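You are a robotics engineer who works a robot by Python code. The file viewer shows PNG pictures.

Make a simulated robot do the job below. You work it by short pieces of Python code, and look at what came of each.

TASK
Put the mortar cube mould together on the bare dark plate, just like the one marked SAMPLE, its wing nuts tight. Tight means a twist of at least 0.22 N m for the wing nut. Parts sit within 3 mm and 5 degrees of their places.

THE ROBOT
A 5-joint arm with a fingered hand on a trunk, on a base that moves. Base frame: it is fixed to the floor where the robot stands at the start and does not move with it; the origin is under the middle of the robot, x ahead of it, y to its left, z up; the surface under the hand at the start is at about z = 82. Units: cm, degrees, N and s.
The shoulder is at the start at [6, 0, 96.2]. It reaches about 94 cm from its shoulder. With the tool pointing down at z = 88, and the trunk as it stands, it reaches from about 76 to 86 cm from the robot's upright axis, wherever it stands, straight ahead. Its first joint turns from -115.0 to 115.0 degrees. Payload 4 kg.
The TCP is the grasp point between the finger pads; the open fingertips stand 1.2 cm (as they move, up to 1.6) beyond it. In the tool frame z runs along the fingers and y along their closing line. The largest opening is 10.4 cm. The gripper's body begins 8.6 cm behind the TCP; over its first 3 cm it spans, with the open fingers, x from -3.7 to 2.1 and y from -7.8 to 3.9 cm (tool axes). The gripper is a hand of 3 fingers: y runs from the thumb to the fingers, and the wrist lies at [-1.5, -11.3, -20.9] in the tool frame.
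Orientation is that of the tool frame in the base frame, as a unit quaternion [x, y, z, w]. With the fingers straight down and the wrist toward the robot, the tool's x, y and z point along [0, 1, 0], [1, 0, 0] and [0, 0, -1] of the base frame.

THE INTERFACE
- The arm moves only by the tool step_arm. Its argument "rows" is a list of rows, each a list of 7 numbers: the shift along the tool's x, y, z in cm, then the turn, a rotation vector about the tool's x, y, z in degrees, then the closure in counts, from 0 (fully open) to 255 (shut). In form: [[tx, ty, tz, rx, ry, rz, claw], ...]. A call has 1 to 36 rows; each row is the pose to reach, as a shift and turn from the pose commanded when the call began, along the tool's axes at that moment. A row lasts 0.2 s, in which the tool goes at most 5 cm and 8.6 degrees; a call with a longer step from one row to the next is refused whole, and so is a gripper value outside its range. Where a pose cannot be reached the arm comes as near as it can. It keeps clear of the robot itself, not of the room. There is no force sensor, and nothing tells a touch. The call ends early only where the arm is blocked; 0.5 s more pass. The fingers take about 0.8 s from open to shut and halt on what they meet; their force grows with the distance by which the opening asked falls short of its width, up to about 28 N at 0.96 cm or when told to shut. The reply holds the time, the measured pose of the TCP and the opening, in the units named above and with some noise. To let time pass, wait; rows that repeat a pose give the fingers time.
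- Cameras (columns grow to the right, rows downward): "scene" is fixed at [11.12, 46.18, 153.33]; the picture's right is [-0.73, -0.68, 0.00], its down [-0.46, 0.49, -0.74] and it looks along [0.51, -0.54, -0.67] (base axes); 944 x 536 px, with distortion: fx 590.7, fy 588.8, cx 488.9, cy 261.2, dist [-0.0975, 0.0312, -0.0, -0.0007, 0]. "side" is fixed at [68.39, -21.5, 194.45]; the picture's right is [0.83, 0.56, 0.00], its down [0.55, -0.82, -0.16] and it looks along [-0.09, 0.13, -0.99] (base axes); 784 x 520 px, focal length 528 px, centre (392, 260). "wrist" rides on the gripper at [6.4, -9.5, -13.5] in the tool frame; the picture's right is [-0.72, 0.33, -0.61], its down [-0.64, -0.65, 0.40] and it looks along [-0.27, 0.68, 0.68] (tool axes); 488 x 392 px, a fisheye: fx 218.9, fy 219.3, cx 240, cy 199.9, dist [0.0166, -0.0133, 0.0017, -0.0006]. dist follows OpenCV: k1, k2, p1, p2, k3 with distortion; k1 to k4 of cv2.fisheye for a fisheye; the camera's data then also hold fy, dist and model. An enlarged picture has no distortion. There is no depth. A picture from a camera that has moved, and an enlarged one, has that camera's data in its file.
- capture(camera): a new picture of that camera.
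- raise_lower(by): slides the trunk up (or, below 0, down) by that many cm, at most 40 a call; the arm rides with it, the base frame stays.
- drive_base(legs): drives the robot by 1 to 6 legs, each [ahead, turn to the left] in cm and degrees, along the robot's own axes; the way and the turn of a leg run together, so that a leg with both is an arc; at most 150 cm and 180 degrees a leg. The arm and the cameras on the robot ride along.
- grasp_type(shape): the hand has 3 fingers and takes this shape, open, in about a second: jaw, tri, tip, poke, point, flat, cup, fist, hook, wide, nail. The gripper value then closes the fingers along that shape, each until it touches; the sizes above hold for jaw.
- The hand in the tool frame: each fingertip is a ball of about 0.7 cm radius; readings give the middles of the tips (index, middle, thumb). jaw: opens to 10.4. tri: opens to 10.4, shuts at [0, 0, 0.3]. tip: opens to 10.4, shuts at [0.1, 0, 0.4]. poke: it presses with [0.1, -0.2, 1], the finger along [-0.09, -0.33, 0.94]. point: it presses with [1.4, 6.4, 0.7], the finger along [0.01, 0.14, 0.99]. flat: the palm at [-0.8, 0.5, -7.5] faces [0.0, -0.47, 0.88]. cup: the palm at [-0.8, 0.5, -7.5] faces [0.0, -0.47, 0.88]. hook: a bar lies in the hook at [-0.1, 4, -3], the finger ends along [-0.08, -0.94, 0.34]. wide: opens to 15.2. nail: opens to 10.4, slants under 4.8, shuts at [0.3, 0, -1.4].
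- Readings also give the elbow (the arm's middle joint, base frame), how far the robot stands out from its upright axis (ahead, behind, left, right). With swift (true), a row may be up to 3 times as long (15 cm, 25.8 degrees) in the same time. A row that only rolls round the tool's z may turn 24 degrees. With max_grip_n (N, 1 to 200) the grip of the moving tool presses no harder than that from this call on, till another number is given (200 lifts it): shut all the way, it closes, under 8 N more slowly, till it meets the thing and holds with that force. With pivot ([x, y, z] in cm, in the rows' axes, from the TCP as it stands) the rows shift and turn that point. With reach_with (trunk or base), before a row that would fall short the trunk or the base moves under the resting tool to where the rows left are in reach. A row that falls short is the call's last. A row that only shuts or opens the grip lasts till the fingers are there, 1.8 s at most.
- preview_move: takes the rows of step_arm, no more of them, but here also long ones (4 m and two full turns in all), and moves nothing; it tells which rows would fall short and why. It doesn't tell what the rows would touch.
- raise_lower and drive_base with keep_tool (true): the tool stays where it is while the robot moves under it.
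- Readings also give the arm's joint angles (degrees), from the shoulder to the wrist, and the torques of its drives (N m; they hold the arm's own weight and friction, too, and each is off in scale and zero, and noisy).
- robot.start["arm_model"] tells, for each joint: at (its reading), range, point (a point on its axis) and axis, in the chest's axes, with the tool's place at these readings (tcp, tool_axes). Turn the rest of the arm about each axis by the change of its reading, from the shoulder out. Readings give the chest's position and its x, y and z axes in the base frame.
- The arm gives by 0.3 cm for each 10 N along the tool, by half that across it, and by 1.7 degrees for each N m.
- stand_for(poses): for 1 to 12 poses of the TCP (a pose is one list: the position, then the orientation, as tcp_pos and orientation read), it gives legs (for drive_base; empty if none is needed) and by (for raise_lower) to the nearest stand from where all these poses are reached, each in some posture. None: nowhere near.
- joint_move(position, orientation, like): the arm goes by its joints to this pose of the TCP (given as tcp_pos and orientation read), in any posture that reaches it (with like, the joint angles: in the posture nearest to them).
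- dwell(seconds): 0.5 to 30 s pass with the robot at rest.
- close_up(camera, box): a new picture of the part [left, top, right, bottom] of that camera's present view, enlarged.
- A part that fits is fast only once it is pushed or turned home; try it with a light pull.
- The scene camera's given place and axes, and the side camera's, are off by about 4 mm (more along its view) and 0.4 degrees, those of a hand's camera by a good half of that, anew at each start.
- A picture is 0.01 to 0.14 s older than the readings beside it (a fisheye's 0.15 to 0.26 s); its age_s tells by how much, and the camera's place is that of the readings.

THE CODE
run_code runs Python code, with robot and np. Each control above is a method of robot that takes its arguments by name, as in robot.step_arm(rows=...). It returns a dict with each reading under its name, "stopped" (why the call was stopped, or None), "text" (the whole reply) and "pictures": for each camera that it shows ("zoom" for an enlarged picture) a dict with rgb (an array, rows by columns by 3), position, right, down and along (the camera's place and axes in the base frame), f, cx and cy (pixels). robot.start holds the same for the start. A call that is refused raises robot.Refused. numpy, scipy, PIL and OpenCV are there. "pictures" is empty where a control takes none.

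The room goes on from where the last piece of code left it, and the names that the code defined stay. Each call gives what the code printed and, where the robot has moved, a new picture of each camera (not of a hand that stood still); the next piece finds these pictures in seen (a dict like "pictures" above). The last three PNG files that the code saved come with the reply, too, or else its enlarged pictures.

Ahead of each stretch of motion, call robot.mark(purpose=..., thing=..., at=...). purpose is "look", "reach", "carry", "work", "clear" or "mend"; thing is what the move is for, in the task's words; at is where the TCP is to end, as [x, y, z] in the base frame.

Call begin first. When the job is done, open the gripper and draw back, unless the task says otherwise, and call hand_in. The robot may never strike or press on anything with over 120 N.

Request:
begin()

```text
The code runs in /workdir/runs/start0.
time_s: 0.0
tcp_pos: [56.4, 1.38, 101.9]
orientation: [0.708, 0.706, -0.001, 0.001]
grip_width: 10.37
shape: jaw
fingertips: [[0.61, 5.74, 0.27], [-1.15, 5.91, 0.43], [0.04, -5.96, 0.19]]
joint angles: [0.2, 0.7, 0.0, 107.0, 0.0, 35.3, -0.1]
joint torques: [0.39, -10.26, 0.19, -8.32, 0.07, -0.72, 0.09]
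elbow: [10.16, 0.08, 130.23]
trunk travel left (down, up): [-47.5, 51.5]
robot x, y, heading: [0.14, 0.08, -0.1]
stands out: [64.0, 28.6, 32.6, 32.6]
chest position: [-0.03, -0.11, 96.15]
chest axes: [[1.0, 0.0, 0.0], [0.0, 1.0, -0.0001], [0.0, 0.0001, 1.0]]
at 0 s; pictures: scene, wrist, side
```

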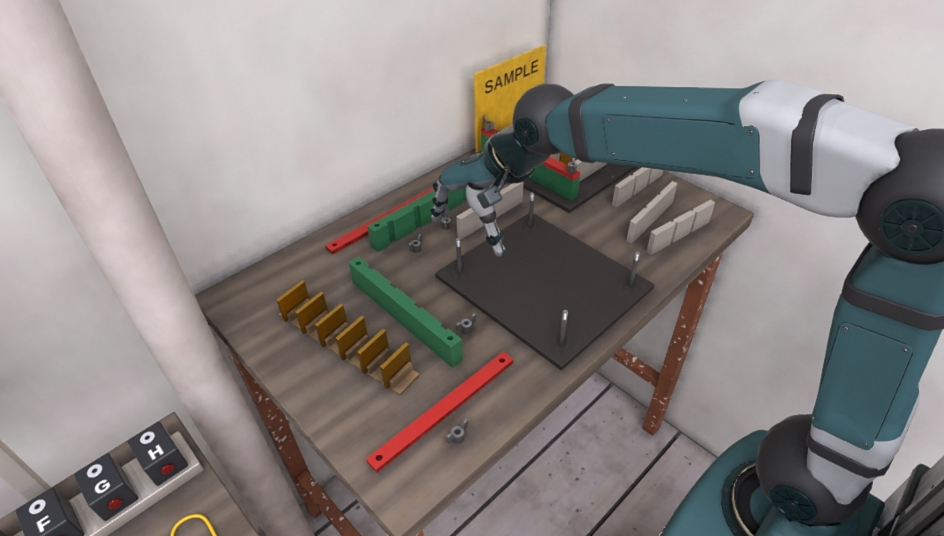

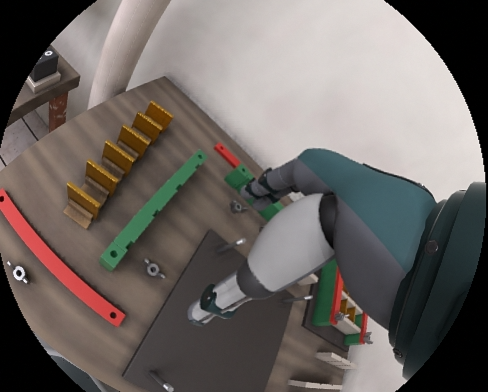

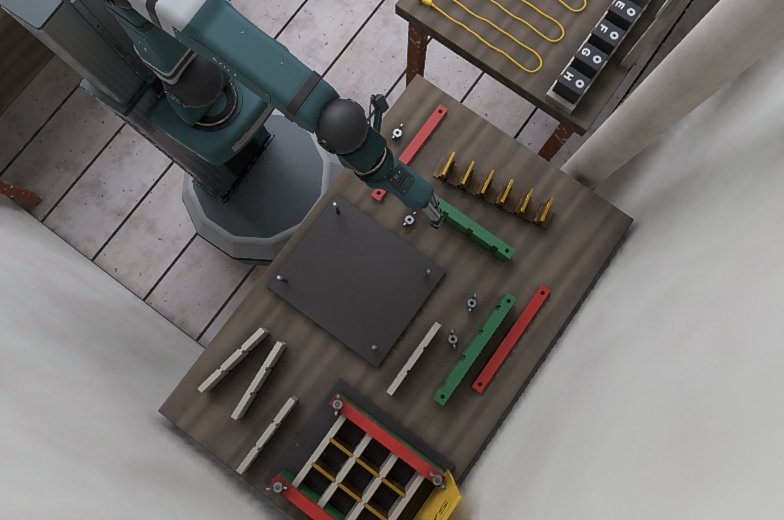

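```python
import json
print(json.dumps({k:v for k,v in robot.start.items() if k not in('pictures','text')},default=str))
for k,p in robot.start['pictures'].items():
    print(k,{a:b for a,b in p.items() if a!='rgb'})
r=robot.close_up(camera='side',box=[250,370,470,520])
r=robot.close_up(camera='scene',box=[460,100,660,220])
r=robot.close_up(camera='side',box=[170,300,370,490])
```

```text
{"stopped": null, "time_s": 0.0, "tcp_pos": [56.4, 1.38, 101.9], "orientation": [0.708, 0.706, -0.001, 0.001], "grip_width": 10.37, "shape": "jaw", "fingertips": [[0.61, 5.74, 0.27], [-1.15, 5.91, 0.43], [0.04, -5.96, 0.19]], "joint angles": [0.2, 0.7, 0.0, 107.0, 0.0, 35.3, -0.1], "joint torques": [0.39, -10.26, 0.19, -8.32, 0.07, -0.72, 0.09], "elbow": [10.16, 0.08, 130.23], "trunk travel left (down, up)": [-47.5, 51.5], "robot x, y, heading": [0.14, 0.08, -0.1], "stands out": [64.0, 28.6, 32.6, 32.6], "chest position": [-0.03, -0.11, 96.15], "chest axes": [[1.0, 0.0, 0.0], [0.0, 1.0, -0.0001], [0.0, 0.0001, 1.0]], "arm_model": {"at": [0.15, 0.68, 0.0, 107.02, 0.0, 35.3, -0.12], "range": [[-112.0, 112.0], [-18.0, 155.0], [0.0, 0.0], [2.0, 147.0], [0.0, 0.0], [-115.0, 115.0], [-172.0, 172.0]], "point": [[6.0, -0.01, -9.99], [6.0, -0.01, 0.01], [6.12, -0.01, 10.19], [10.14, -0.02, 33.9], [22.08, -0.05, 34.01], [45.06, -0.11, 26.68], [49.27, -0.12, 21.09]], "axis": [[0.0, 0.0001, -1.0], [0.0027, 1.0, 0.0001], [0.0, 0.0, 0.0], [0.0027, 1.0, 0.0001], [0.0, 0.0, 0.0], [0.0027, 1.0, 0.0001], [0.6019, -0.0015, -0.7986]], "slides": [false, false, false, false, false, false, false], "tcp": [56.41, 1.36, 5.75], "tool_axes": [[0.0009, 1.0, -0.0012], [1.0, -0.0009, 0.0001], [0.0001, -0.0012, -1.0]]}}
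scene {'position': array([ 11.12,  46.18, 153.33]), 'right': array([-0.7306, -0.6829,  0.    ]), 'down': array([-0.4589,  0.4909, -0.7406]), 'along': array([ 0.5057, -0.541 , -0.672 ]), 'f': 590.7, 'cx': 488.9, 'cy': 261.2, 'fy': 588.8, 'dist': array([-0.0975,  0.0312, -0.    , -0.0007,  0.    ]), 'model': 'radial', 'age_s': 0.028}
wrist {'position': array([ 46.86,   7.8 , 115.28]), 'right': array([ 0.3255, -0.7184,  0.6148]), 'down': array([-0.6524, -0.6412, -0.404 ]), 'along': array([ 0.6844, -0.2696, -0.6774]), 'f': 218.9, 'cx': 240.0, 'cy': 199.9, 'fy': 219.3, 'dist': array([ 0.0166, -0.0133,  0.0017, -0.0006]), 'model': 'fisheye', 'age_s': 0.218}
side {'position': array([ 68.39, -21.5 , 194.45]), 'right': array([0.8315, 0.5555, 0.    ]), 'down': array([ 0.5487, -0.8212, -0.1565]), 'along': array([-0.0869,  0.1301, -0.9877]), 'f': 528.1, 'cx': 392.0, 'cy': 260.0, 'age_s': 0.031}
at 0 s; pictures: 002_zoom.png, 003_zoom.png, 004_zoom.png
```

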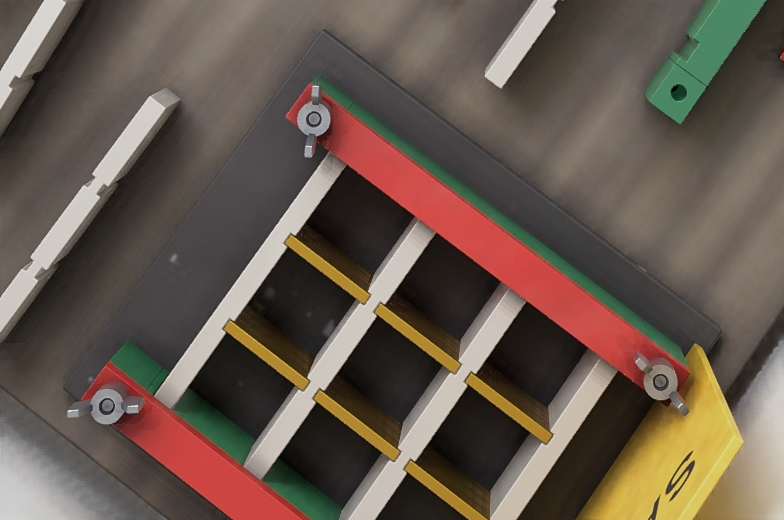

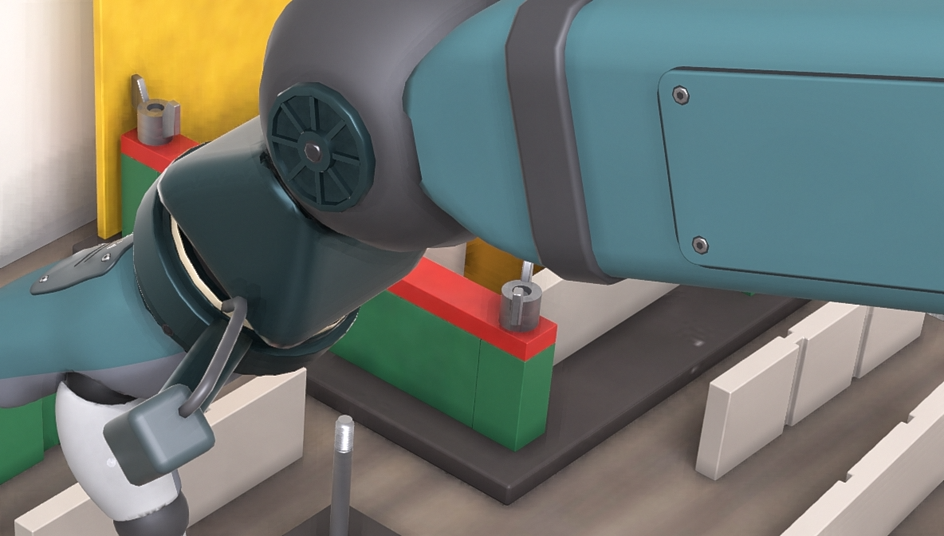

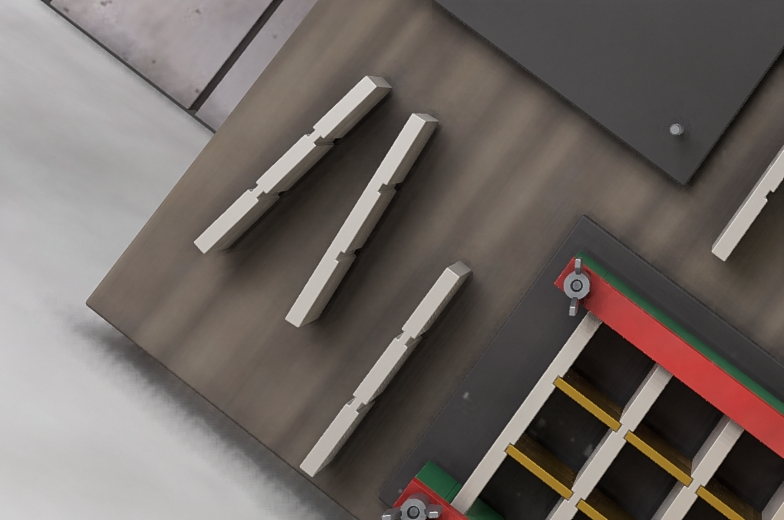

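```python
r=robot.close_up(camera='side',box=[370,270,580,420])
r=robot.close_up(camera='side',box=[370,100,590,280])
r=robot.close_up(camera='side',box=[250,180,470,380])
```

```text
at 0 s; pictures: 005_zoom.png, 006_zoom.png, 007_zoom.png
```

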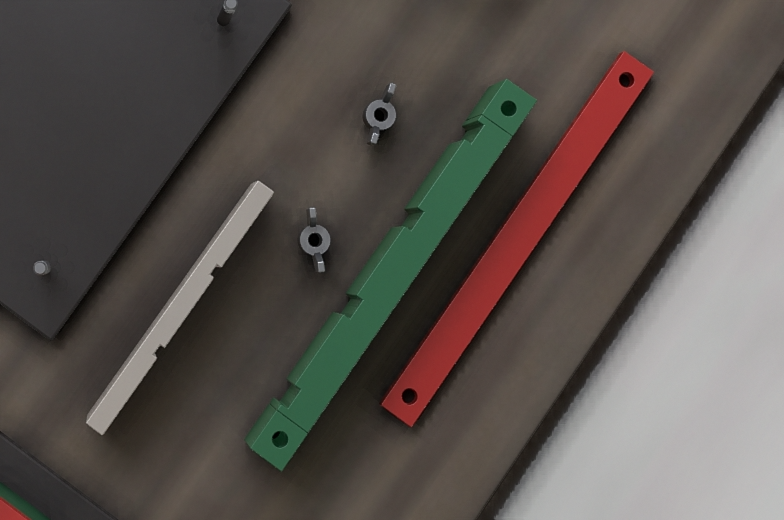

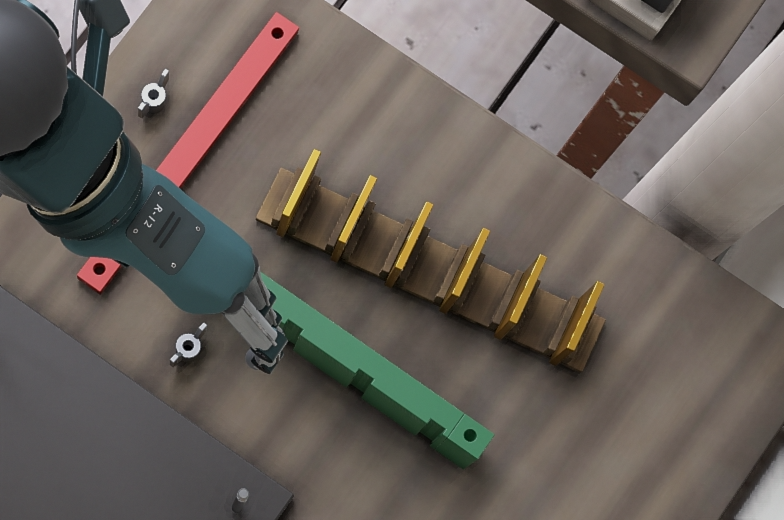

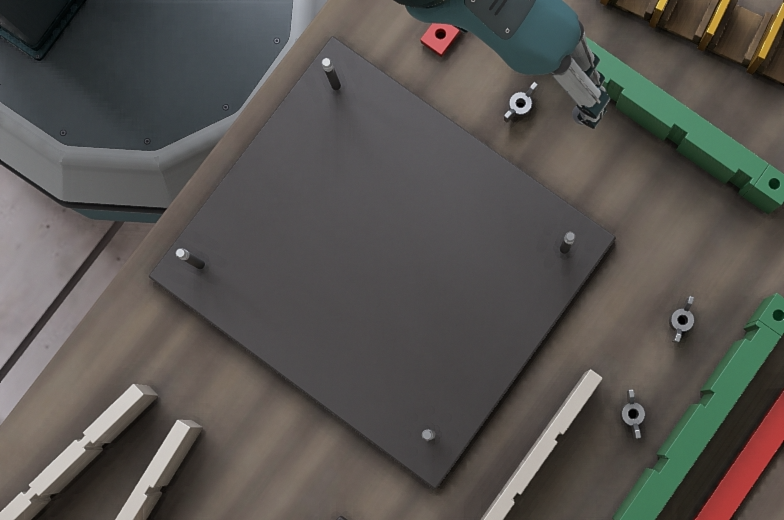

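```python
r=robot.close_up(camera='scene',box=[260,240,500,400])
r=robot.close_up(camera='scene',box=[310,160,550,290])
r=robot.close_up(camera='scene',box=[560,150,760,280])
```

```text
at 0 s; pictures: 008_zoom.png, 009_zoom.png, 010_zoom.png
```

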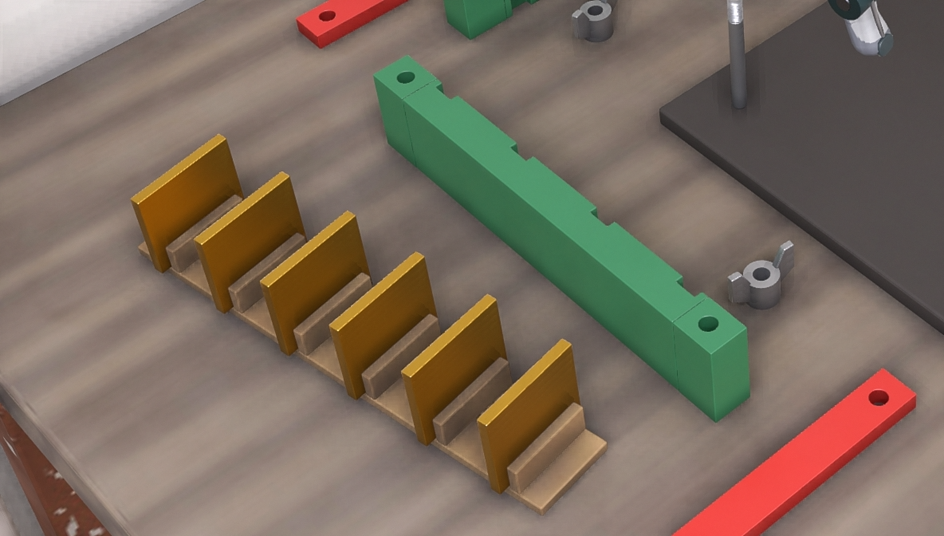

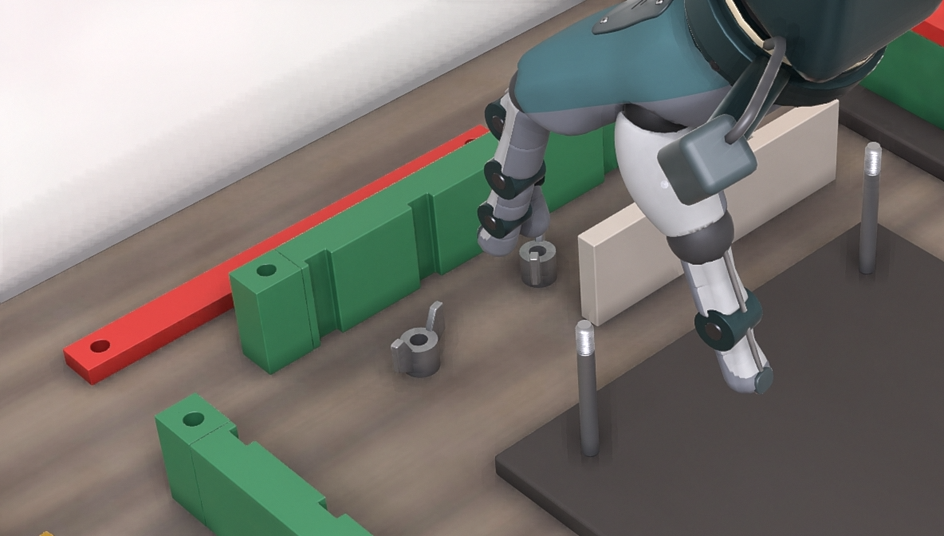

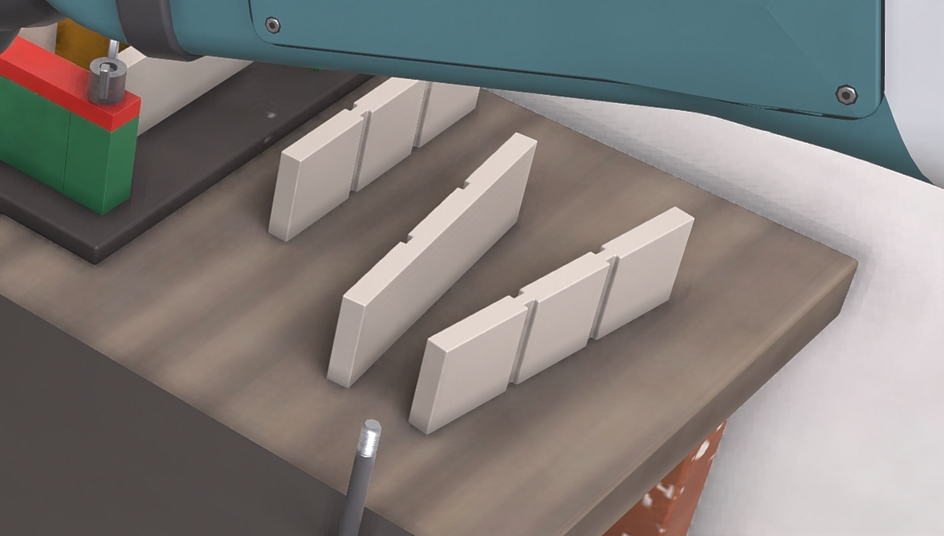

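```python
import time, cv2
from PIL import Image
from scipy.spatial.transform import Rotation as Rot
from scipy.optimize import least_squares
np.set_printoptions(precision=3,suppress=True,linewidth=160)
r=robot.close_up(camera='side',box=[0,0,392,260])
print({a:b for a,b in r['pictures']['zoom'].items() if a!='rgb'}, r.keys())
r=robot.close_up(camera='side',box=[340,0,660,212])
print({a:b for a,b in r['pictures']['zoom'].items() if a!='rgb'})
r=robot.close_up(camera='scene',box=[0,268,472,536])
print({a:b for a,b in r['pictures']['zoom'].items() if a!='rgb'})
print([m for m in dir(robot) if not m.startswith('_')])
```

```text
{'position': array([ 68.39, -21.5 , 194.45]), 'right': array([0.832, 0.555, 0.   ]), 'down': array([ 0.549, -0.821, -0.157]), 'along': array([-0.087,  0.13 , -0.988]), 'f': 1056.1, 'cx': 784.0, 'cy': 520.0, 'age_s': 0.031} dict_keys(['stopped', 'text', '2.00 times; it has an f, cx and cy of its own', 'pictures'])
{'position': array([ 68.39, -21.5 , 194.45]), 'right': array([0.832, 0.555, 0.   ]), 'down': array([ 0.549, -0.821, -0.157]), 'along': array([-0.087,  0.13 , -0.988]), 'f': 1293.7, 'cx': 127.4, 'cy': 637.0, 'age_s': 0.031}
{'position': array([ 11.12,  46.18, 153.33]), 'right': array([-0.731, -0.683,  0.   ]), 'down': array([-0.459,  0.491, -0.741]), 'along': array([ 0.506, -0.541, -0.672]), 'f': 1097.3, 'cx': 973.5, 'cy': -12.9, 'age_s': 0.028}
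['Refused', 'start']
at 0 s; pictures: 011_zoom.png, 012_zoom.png, 013_zoom.png
```

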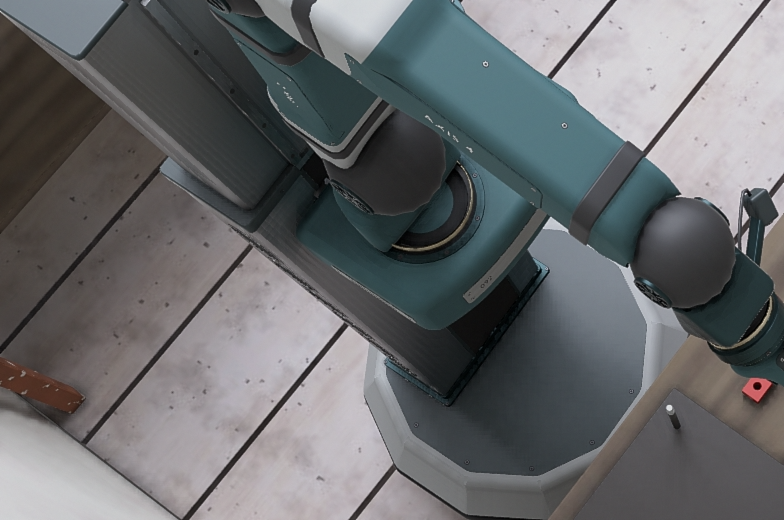

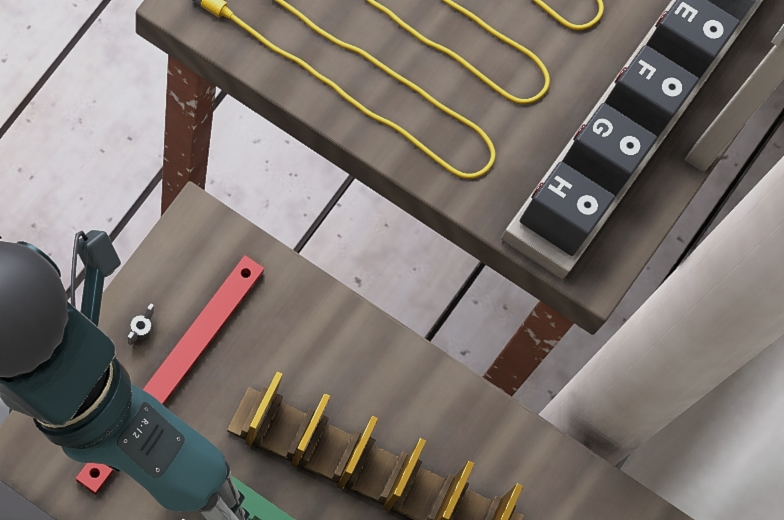

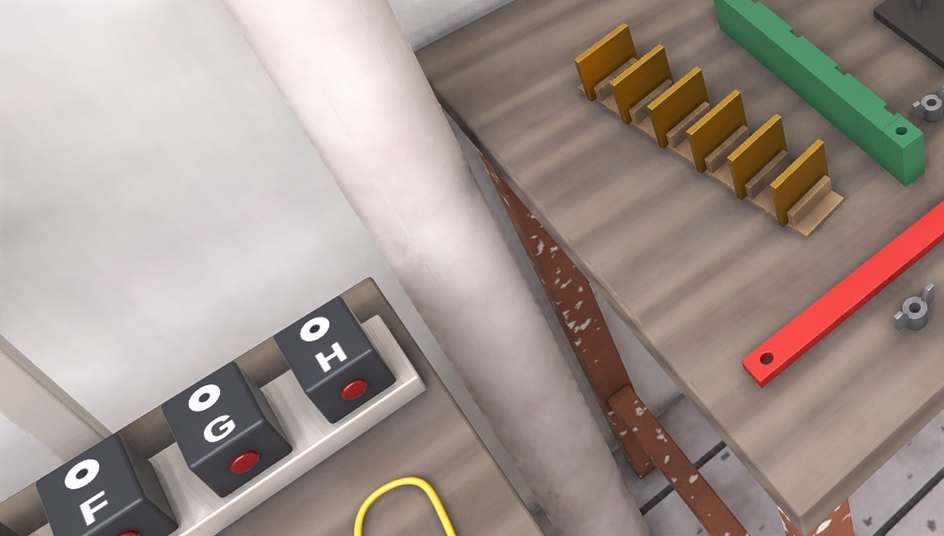

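```python
lib = r'''
import numpy as np, cv2, time, pickle
from PIL import Image
from scipy.spatial.transform import Rotation as Rot
from scipy.optimize import least_squares
def unit(v): v=np.array(v,float); return v/np.linalg.norm(v)
def camR(p):
    R=np.array([p['right'],p['down'],p['along']],float)
    u,s,vt=np.linalg.svd(R); return u@vt
def Rz(d): return Rot.from_euler('z',d,degrees=True).as_matrix()
def Ry(d): return Rot.from_euler('y',d,degrees=True).as_matrix()
def Rx(d): return Rot.from_euler('x',d,degrees=True).as_matrix()
def RV(v): return Rot.from_rotvec(np.radians(v)).as_matrix()
def rv(R): return np.degrees(Rot.from_matrix(R).as_rotvec())
'''
open('lib0.py','w').write(lib); exec(lib)
S0=robot.start
def mosaic(cam,box,z=6):
    # returns pinhole image (scale z) with f,cx,cy
    P=S0['pictures'][cam]; H,W=P['rgb'].shape[:2]
    tw,th=W/z,H/z
    tiles=[]
    y=box[1]
    while True:
        x=box[0]
        while True:
            xx=min(x,W-tw); yy=min(y,H-th)
            t=robot.close_up(camera=cam,box=[xx,yy,xx+tw,yy+th])['pictures']['zoom']
            tiles.append(t)
            if x+tw>=box[2]: break
            x+=tw*0.9
        if y+th>=box[3]: break
        y+=th*0.9
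    f=P['f']*z
    u0=min((-t['cx'])/t['f'] for t in tiles); v0=min((-t['cy'])/t['f'] for t in tiles)
    u1=max((W-t['cx'])/t['f'] for t in tiles); v1=max((H-t['cy'])/t['f'] for t in tiles)
    cx,cy=-u0*f,-v0*f
    out=np.zeros((int((v1-v0)*f),int((u1-u0)*f),3),np.uint8)
    for t in tiles:
        s=f/t['f']
        M=np.array([[s,0,cx-s*t['cx']],[0,s,cy-s*t['cy']]])
        w=cv2.warpAffine(t['rgb'],M,out.shape[1::-1],flags=cv2.INTER_CUBIC)
        m=cv2.warpAffine(np.full((H,W),255,np.uint8),M,out.shape[1::-1])
        m=cv2.erode(m,np.ones((7,7),np.uint8))==255
        out[m]=w[m]
    d=dict(tiles[0]); d.update(rgb=out,f=f,cx=cx,cy=cy,cam=cam); return d
t0=time.time()
MS=mosaic('side',[150,60,640,520]); print(time.time()-t0,MS['rgb'].shape,MS['f'],MS['cx'],MS['cy'])
MC=mosaic('scene',[190,90,760,536]); print(time.time()-t0,MC['rgb'].shape,MC['f'],MC['cx'],MC['cy'])
pickle.dump((MS,MC),open('mos0.pkl','wb'))
Image.fromarray(MS['rgb']).resize((MS['rgb'].shape[1]//2,MS['rgb'].shape[0]//2),Image.LANCZOS).save('ms.png')
Image.fromarray(MC['rgb']).resize((MC['rgb'].shape[1]//2,MC['rgb'].shape[0]//2),Image.LANCZOS).save('mc.png')
```

```text
34.25119638442993 (2760, 3607, 3) 3168.6000000000004 1452.1874585583028 1200.0681064696412
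75.02295207977295 (2788, 3678, 3) 3544.2000000000003 1886.9189578333908 1062.6999612414656
at 0 s; pictures: ms.png, mc.png
```

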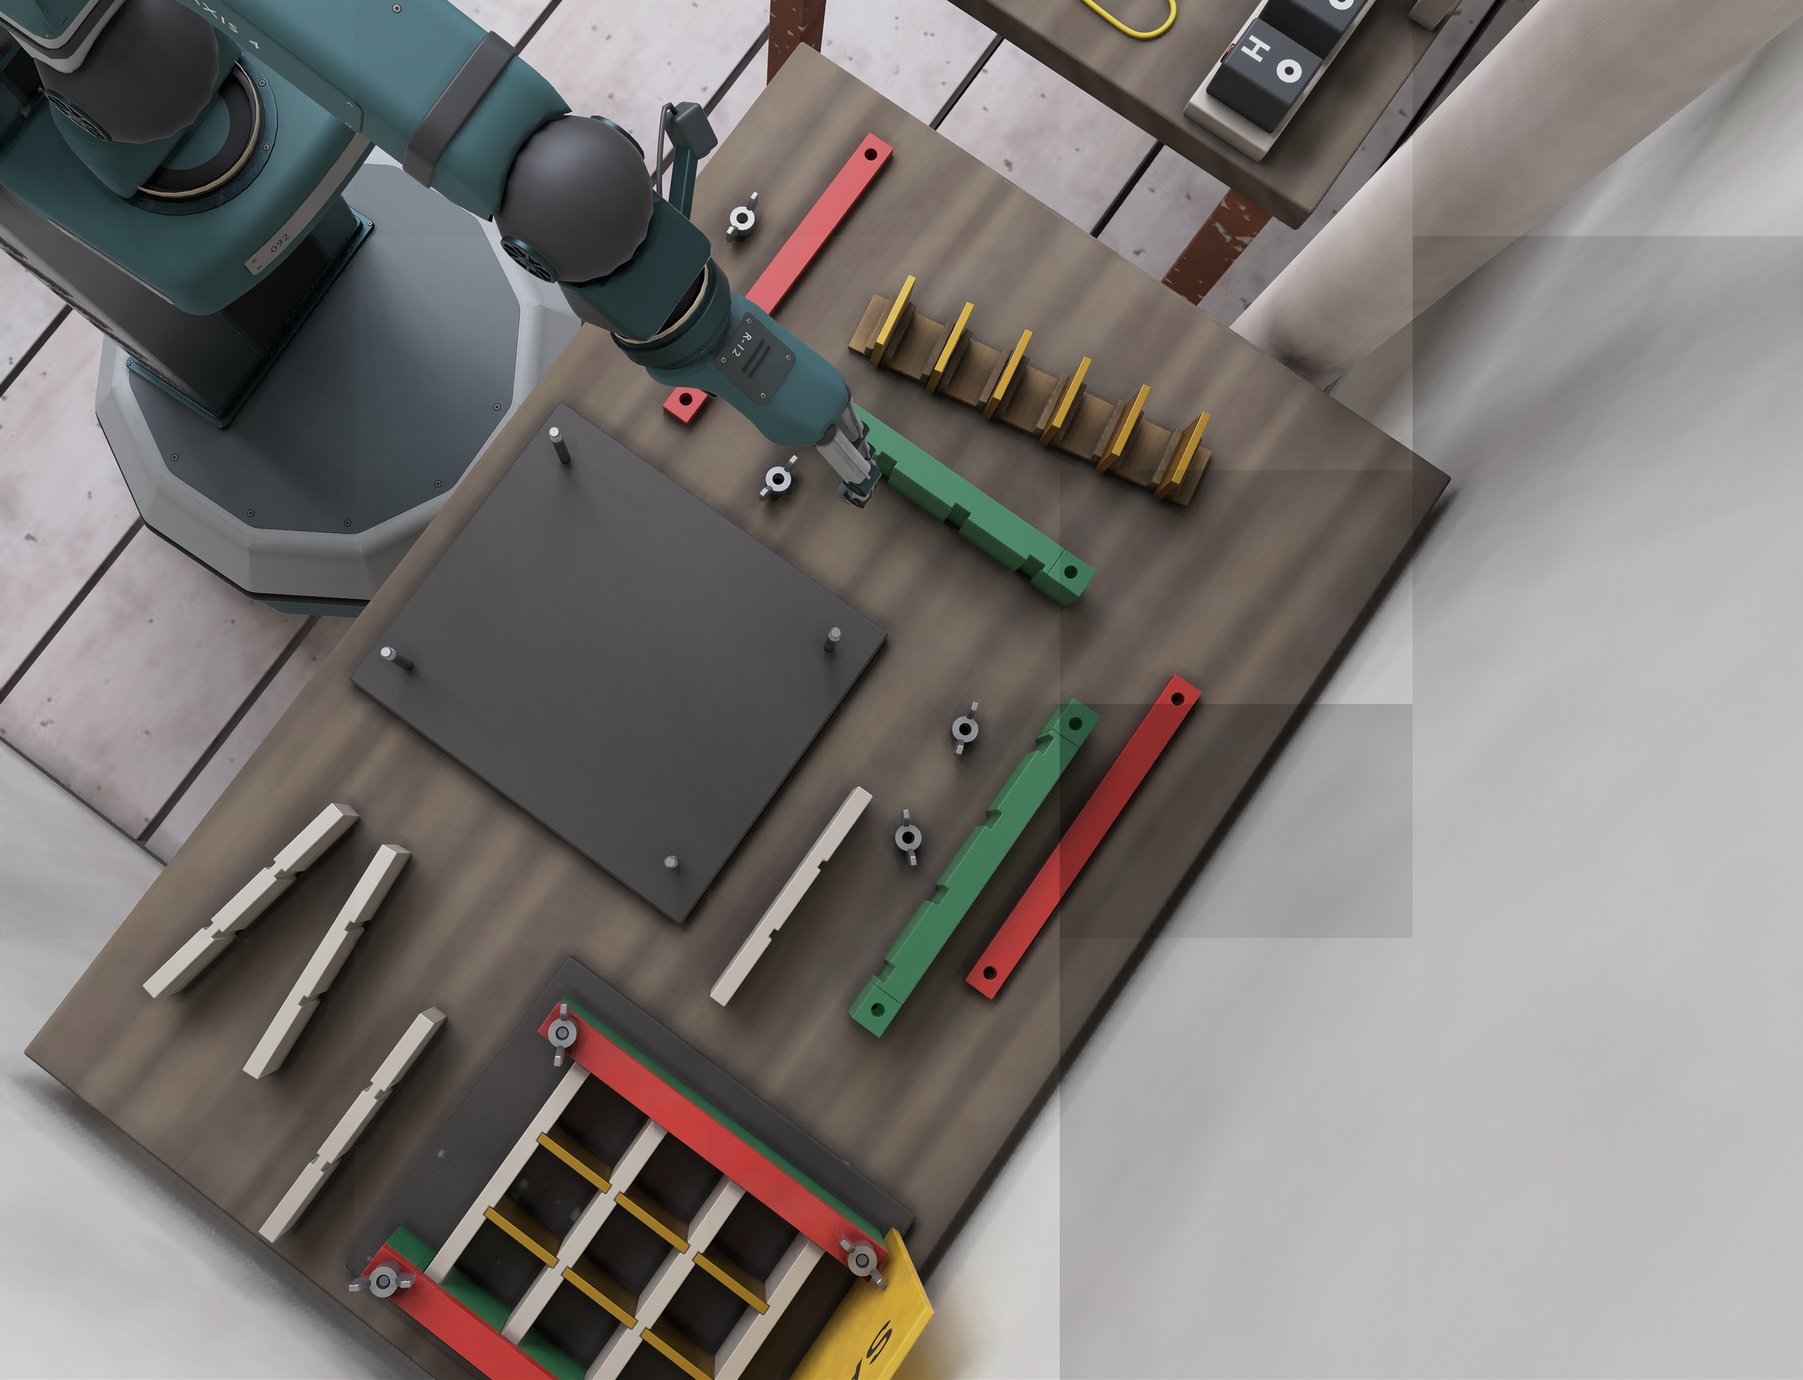

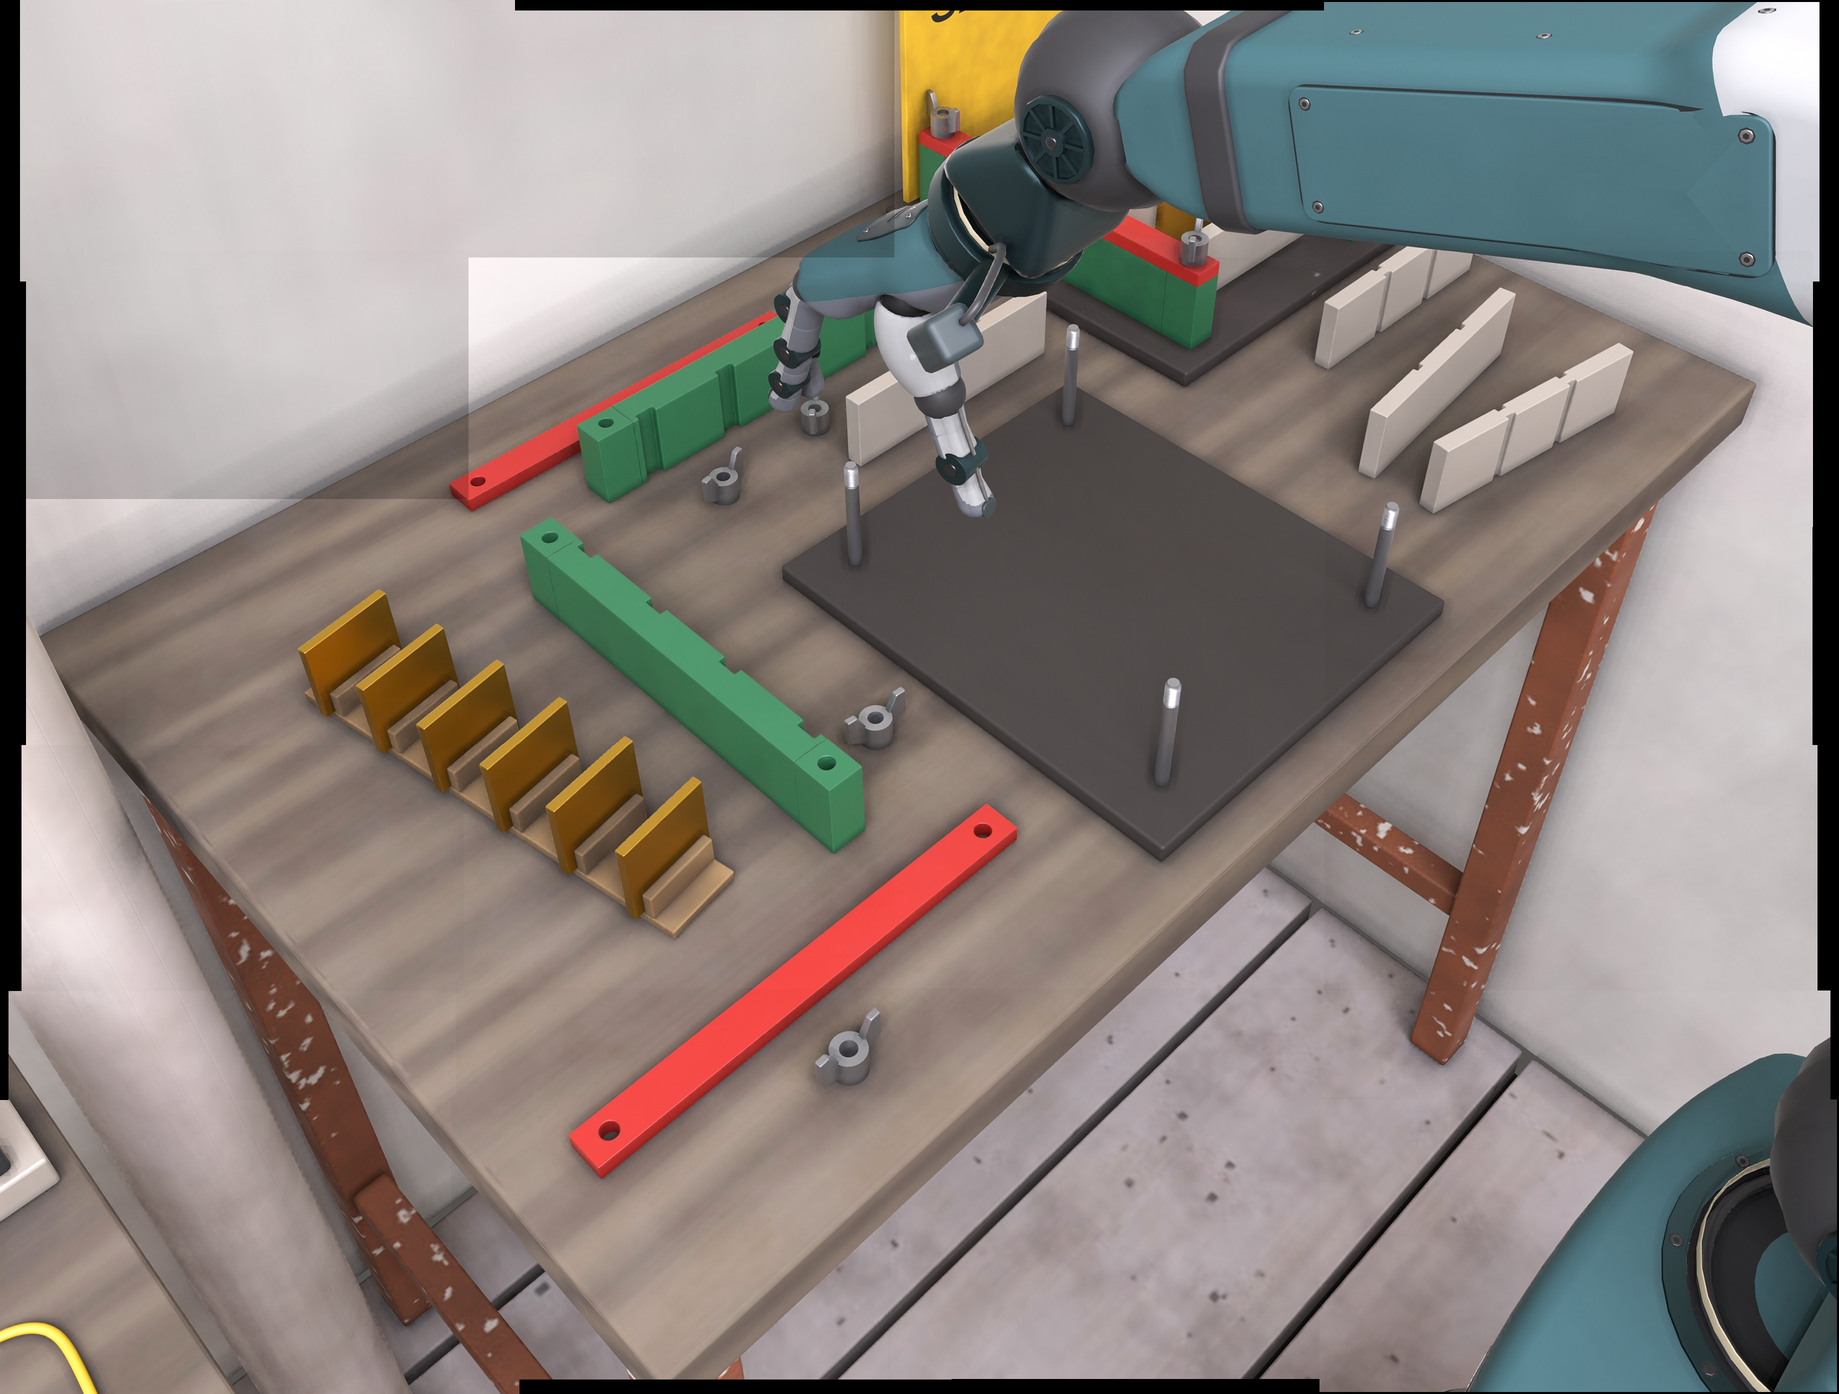

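```python
lib = r'''
CAL={'side':np.zeros(6),'scene':np.zeros(6),'wrist':np.zeros(6)}   # dpos(3), drot(3, deg, base axes)
def campose(p):
    c=CAL[p['cam']]
    if p['cam']=='wrist':
        Rt=p['Rt']; R=camR(p)@(Rt@RV(c[3:]).T@Rt.T); return np.array(p['position'])+Rt@c[:3],R
    return np.array(p['position'])+c[:3], camR(p)@RV(c[3:]).T
def proj(p,X):
    C,R=campose(p); Y=(np.asarray(X,float)-C)@R.T
    if p.get('model')=='fisheye':
        r=np.hypot(Y[...,0],Y[...,1]); th=np.arctan2(r,Y[...,2]); k=p['dist']
        td=th*(1+k[0]*th**2+k[1]*th**4+k[2]*th**6+k[3]*th**8)
        return np.stack([p['cx']+p['f']*td*Y[...,0]/r,p['cy']+p['fy']*td*Y[...,1]/r],-1)
    x=Y[...,0]/Y[...,2]; y=Y[...,1]/Y[...,2]
    if p.get('model')=='radial':
        k=p['dist']; r2=x*x+y*y; g=1+k[0]*r2+k[1]*r2**2
        x,y=x*g+2*k[2]*x*y+k[3]*(r2+2*x*x), y*g+k[2]*(r2+2*y*y)+2*k[3]*x*y
    return np.stack([p['cx']+p['f']*x,p['cy']+p.get('fy',p['f'])*y],-1)
def ray(p,uv):
    C,R=campose(p); d=np.array([(uv[0]-p['cx'])/p['f'],(uv[1]-p['cy'])/p['f'],1.])@R
    return C,unit(d)
def onz(p,uv,z):
    C,d=ray(p,uv); return C+d*(z-C[2])/d[2]
def tri(*obs):
    A=np.zeros((3,3));b=np.zeros(3);rs=[ray(p,uv) for p,uv in obs]
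    for C,d in rs:
        M=np.eye(3)-np.outer(d,d);A+=M;b+=M@C
    X=np.linalg.solve(A,b)
    return X,[np.linalg.norm(np.cross(X-C,d)) for C,d in rs]
def crop(p,X,half,scale=1.0):
    u=proj(p,X); h=np.array(half if hasattr(half,'__len__') else (half,half))
    x0,y0=np.round(u-h).astype(int)
    M=np.array([[scale,0,-x0*scale],[0,scale,-y0*scale]])
    im=cv2.warpAffine(p['rgb'],M,(int(2*h[0]*scale),int(2*h[1]*scale)),flags=cv2.INTER_CUBIC)
    d=dict(p); d.update(rgb=im,f=p['f']*scale,cx=(p['cx']-x0)*scale,cy=(p['cy']-y0)*scale); return d
def save(name,*ims):
    ims=[i['rgb'] if isinstance(i,dict) else i for i in ims]
    H=max(i.shape[0] for i in ims)
    Image.fromarray(np.hstack([np.pad(i,((0,H-i.shape[0]),(0,4),(0,0))) for i in ims])).save(name)
'''
open('lib1.py','w').write(lib); exec(lib)
cor={'r1a':((871,154),(609,1130)),'r1b':((685,399),(983,830)),'g1f':((1071,572),(550,537)),'g2a':((1075,723),(605,423)),'r2a':((1177,698),(477,481)),
'n1':((742,218),(848,1049)),'n2':((779,479),(875,717)),'n3':((965,729),(723,477)),'n4':((908,837),(815,409)),
'sNL':((554,432),(1173,683)),'sNR':((386,653),(1392,507)),'sFL':((835,632),(851,466)),'sFR':((671,861),(1073,328)),
'sn1':((562,1033),(1194,240)),'sn2':((862,1259),(943,113)),'tab':((24,1053),(1755,383)),
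'pNR':((348,682),(1444,603)),'pFL':((887,634),(782,570)),'pNL':((561,403),(1161,846))}
for k,(a,b) in cor.items():
    X,e=tri((MS,np.array(a)*2+.5),(MC,np.array(b)*2+.5)); print(k,X,np.round(e,2))
```

```text
r1a [48.726 27.322 82.47 ] [0.1 0.1]
r1b [47.799  3.982 82.339] [0.02 0.02]
g1f [77.611  7.608 86.136] [0.12 0.12]
g2a [83.421 -1.086 86.05 ] [0.06 0.06]
r2a [89.034  5.166 82.067] [0.11 0.11]
n1 [43.659 17.63  83.005] [0.02 0.02]
n2 [56.823  2.648 82.838] [0.04 0.04]
n3 [77.667 -5.106 82.596] [0.06 0.06]
n4 [ 78.41  -13.671  82.568] [0.04 0.04]
sNL [43.125 -4.563 89.875] [0.08 0.08]
sNR [ 42.457 -23.185  89.707] [0.12 0.12]
sFL [66.433 -5.469 89.713] [0.01 0.01]
sFR [ 65.811 -24.011  89.688] [0.04 0.04]
sn1 [ 66.173 -36.843  89.798] [0.13 0.13]
sn2 [ 89.574 -37.772  89.779] [0.03 0.03]
tab [ 35.796 -59.926  81.107] [0.17 0.17]
pNR [ 39.527 -26.496  81.996] [0.15 0.15]
pFL [69.446 -2.352 81.948] [0.03 0.03]
pNL [40.529 -1.287 82.486] [0.09 0.09]
at 0 s; pictures: none, as the robot has not moved
```

```python
save('a.png',crop(MC,[43.66,17.63,83],130,2.5),crop(MS,[43.66,17.63,83],130,2.5),crop(MC,[43.1,-4.56,87],(90,140),2.3))
save('b.png',crop(MS,[74,-44,86],(420,330),2))
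save('c.png',crop(MC,[66.17,-36.84,88],130,2.5),crop(MC,[89.57,-37.77,89],130,2.5),crop(MC,[57,17,84],(150,130),2.5))
```

```text
Traceback (most recent call last):
  File "code7", line 3, in <module>
    save('b.png',crop(MS,[74,-44,86],(420,330),2))
                 ~~~~^^^^^^^^^^^^^^^^^^^^^^^^^^^^
cv2.error: OpenCV(4.12.0) /io/opencv/modules/imgproc/src/imgwarp.cpp:2729: error: (-215:Assertion failed) (M0.type() == CV_32F || M0.type() == CV_64F) && M0.rows == 2 && M0.cols == 3 in function 'warpAffine'
at 0 s; pictures: a.png
```

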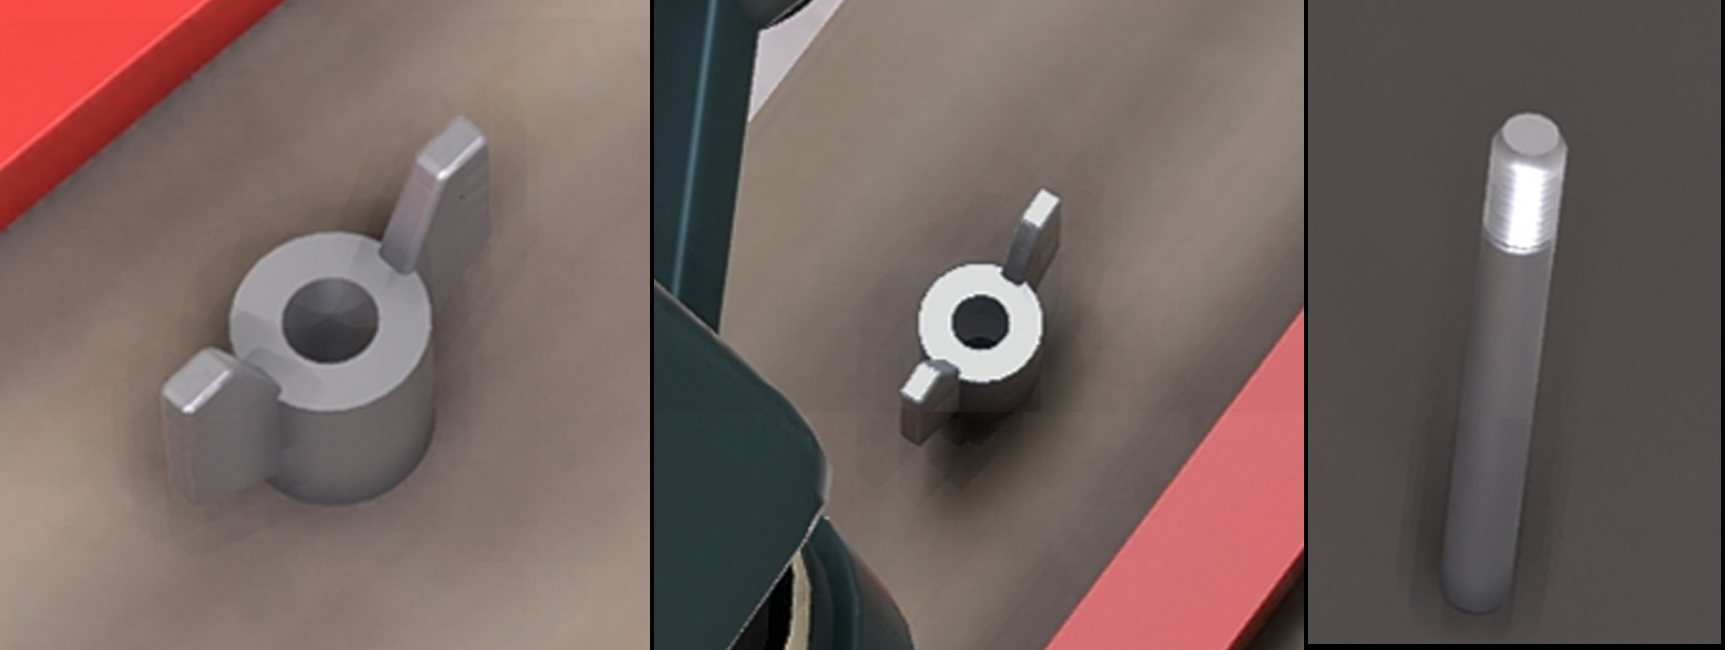

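```python
lib=lib.replace("M=np.array([[scale,0,-x0*scale],[0,scale,-y0*scale]])","M=np.array([[scale,0,-x0*scale],[0,scale,-y0*scale]],float)")
open('lib1.py','w').write(lib); exec(lib)
save('b.png',crop(MS,[73,-44,86],(420,330),2))
save('c.png',crop(MC,[66.17,-36.84,88],130,2.5),crop(MC,[89.57,-37.77,89],130,2.5),crop(MC,[57,17,84],(150,160),2.2))
```

```text
at 0 s; pictures: b.png, c.png
```

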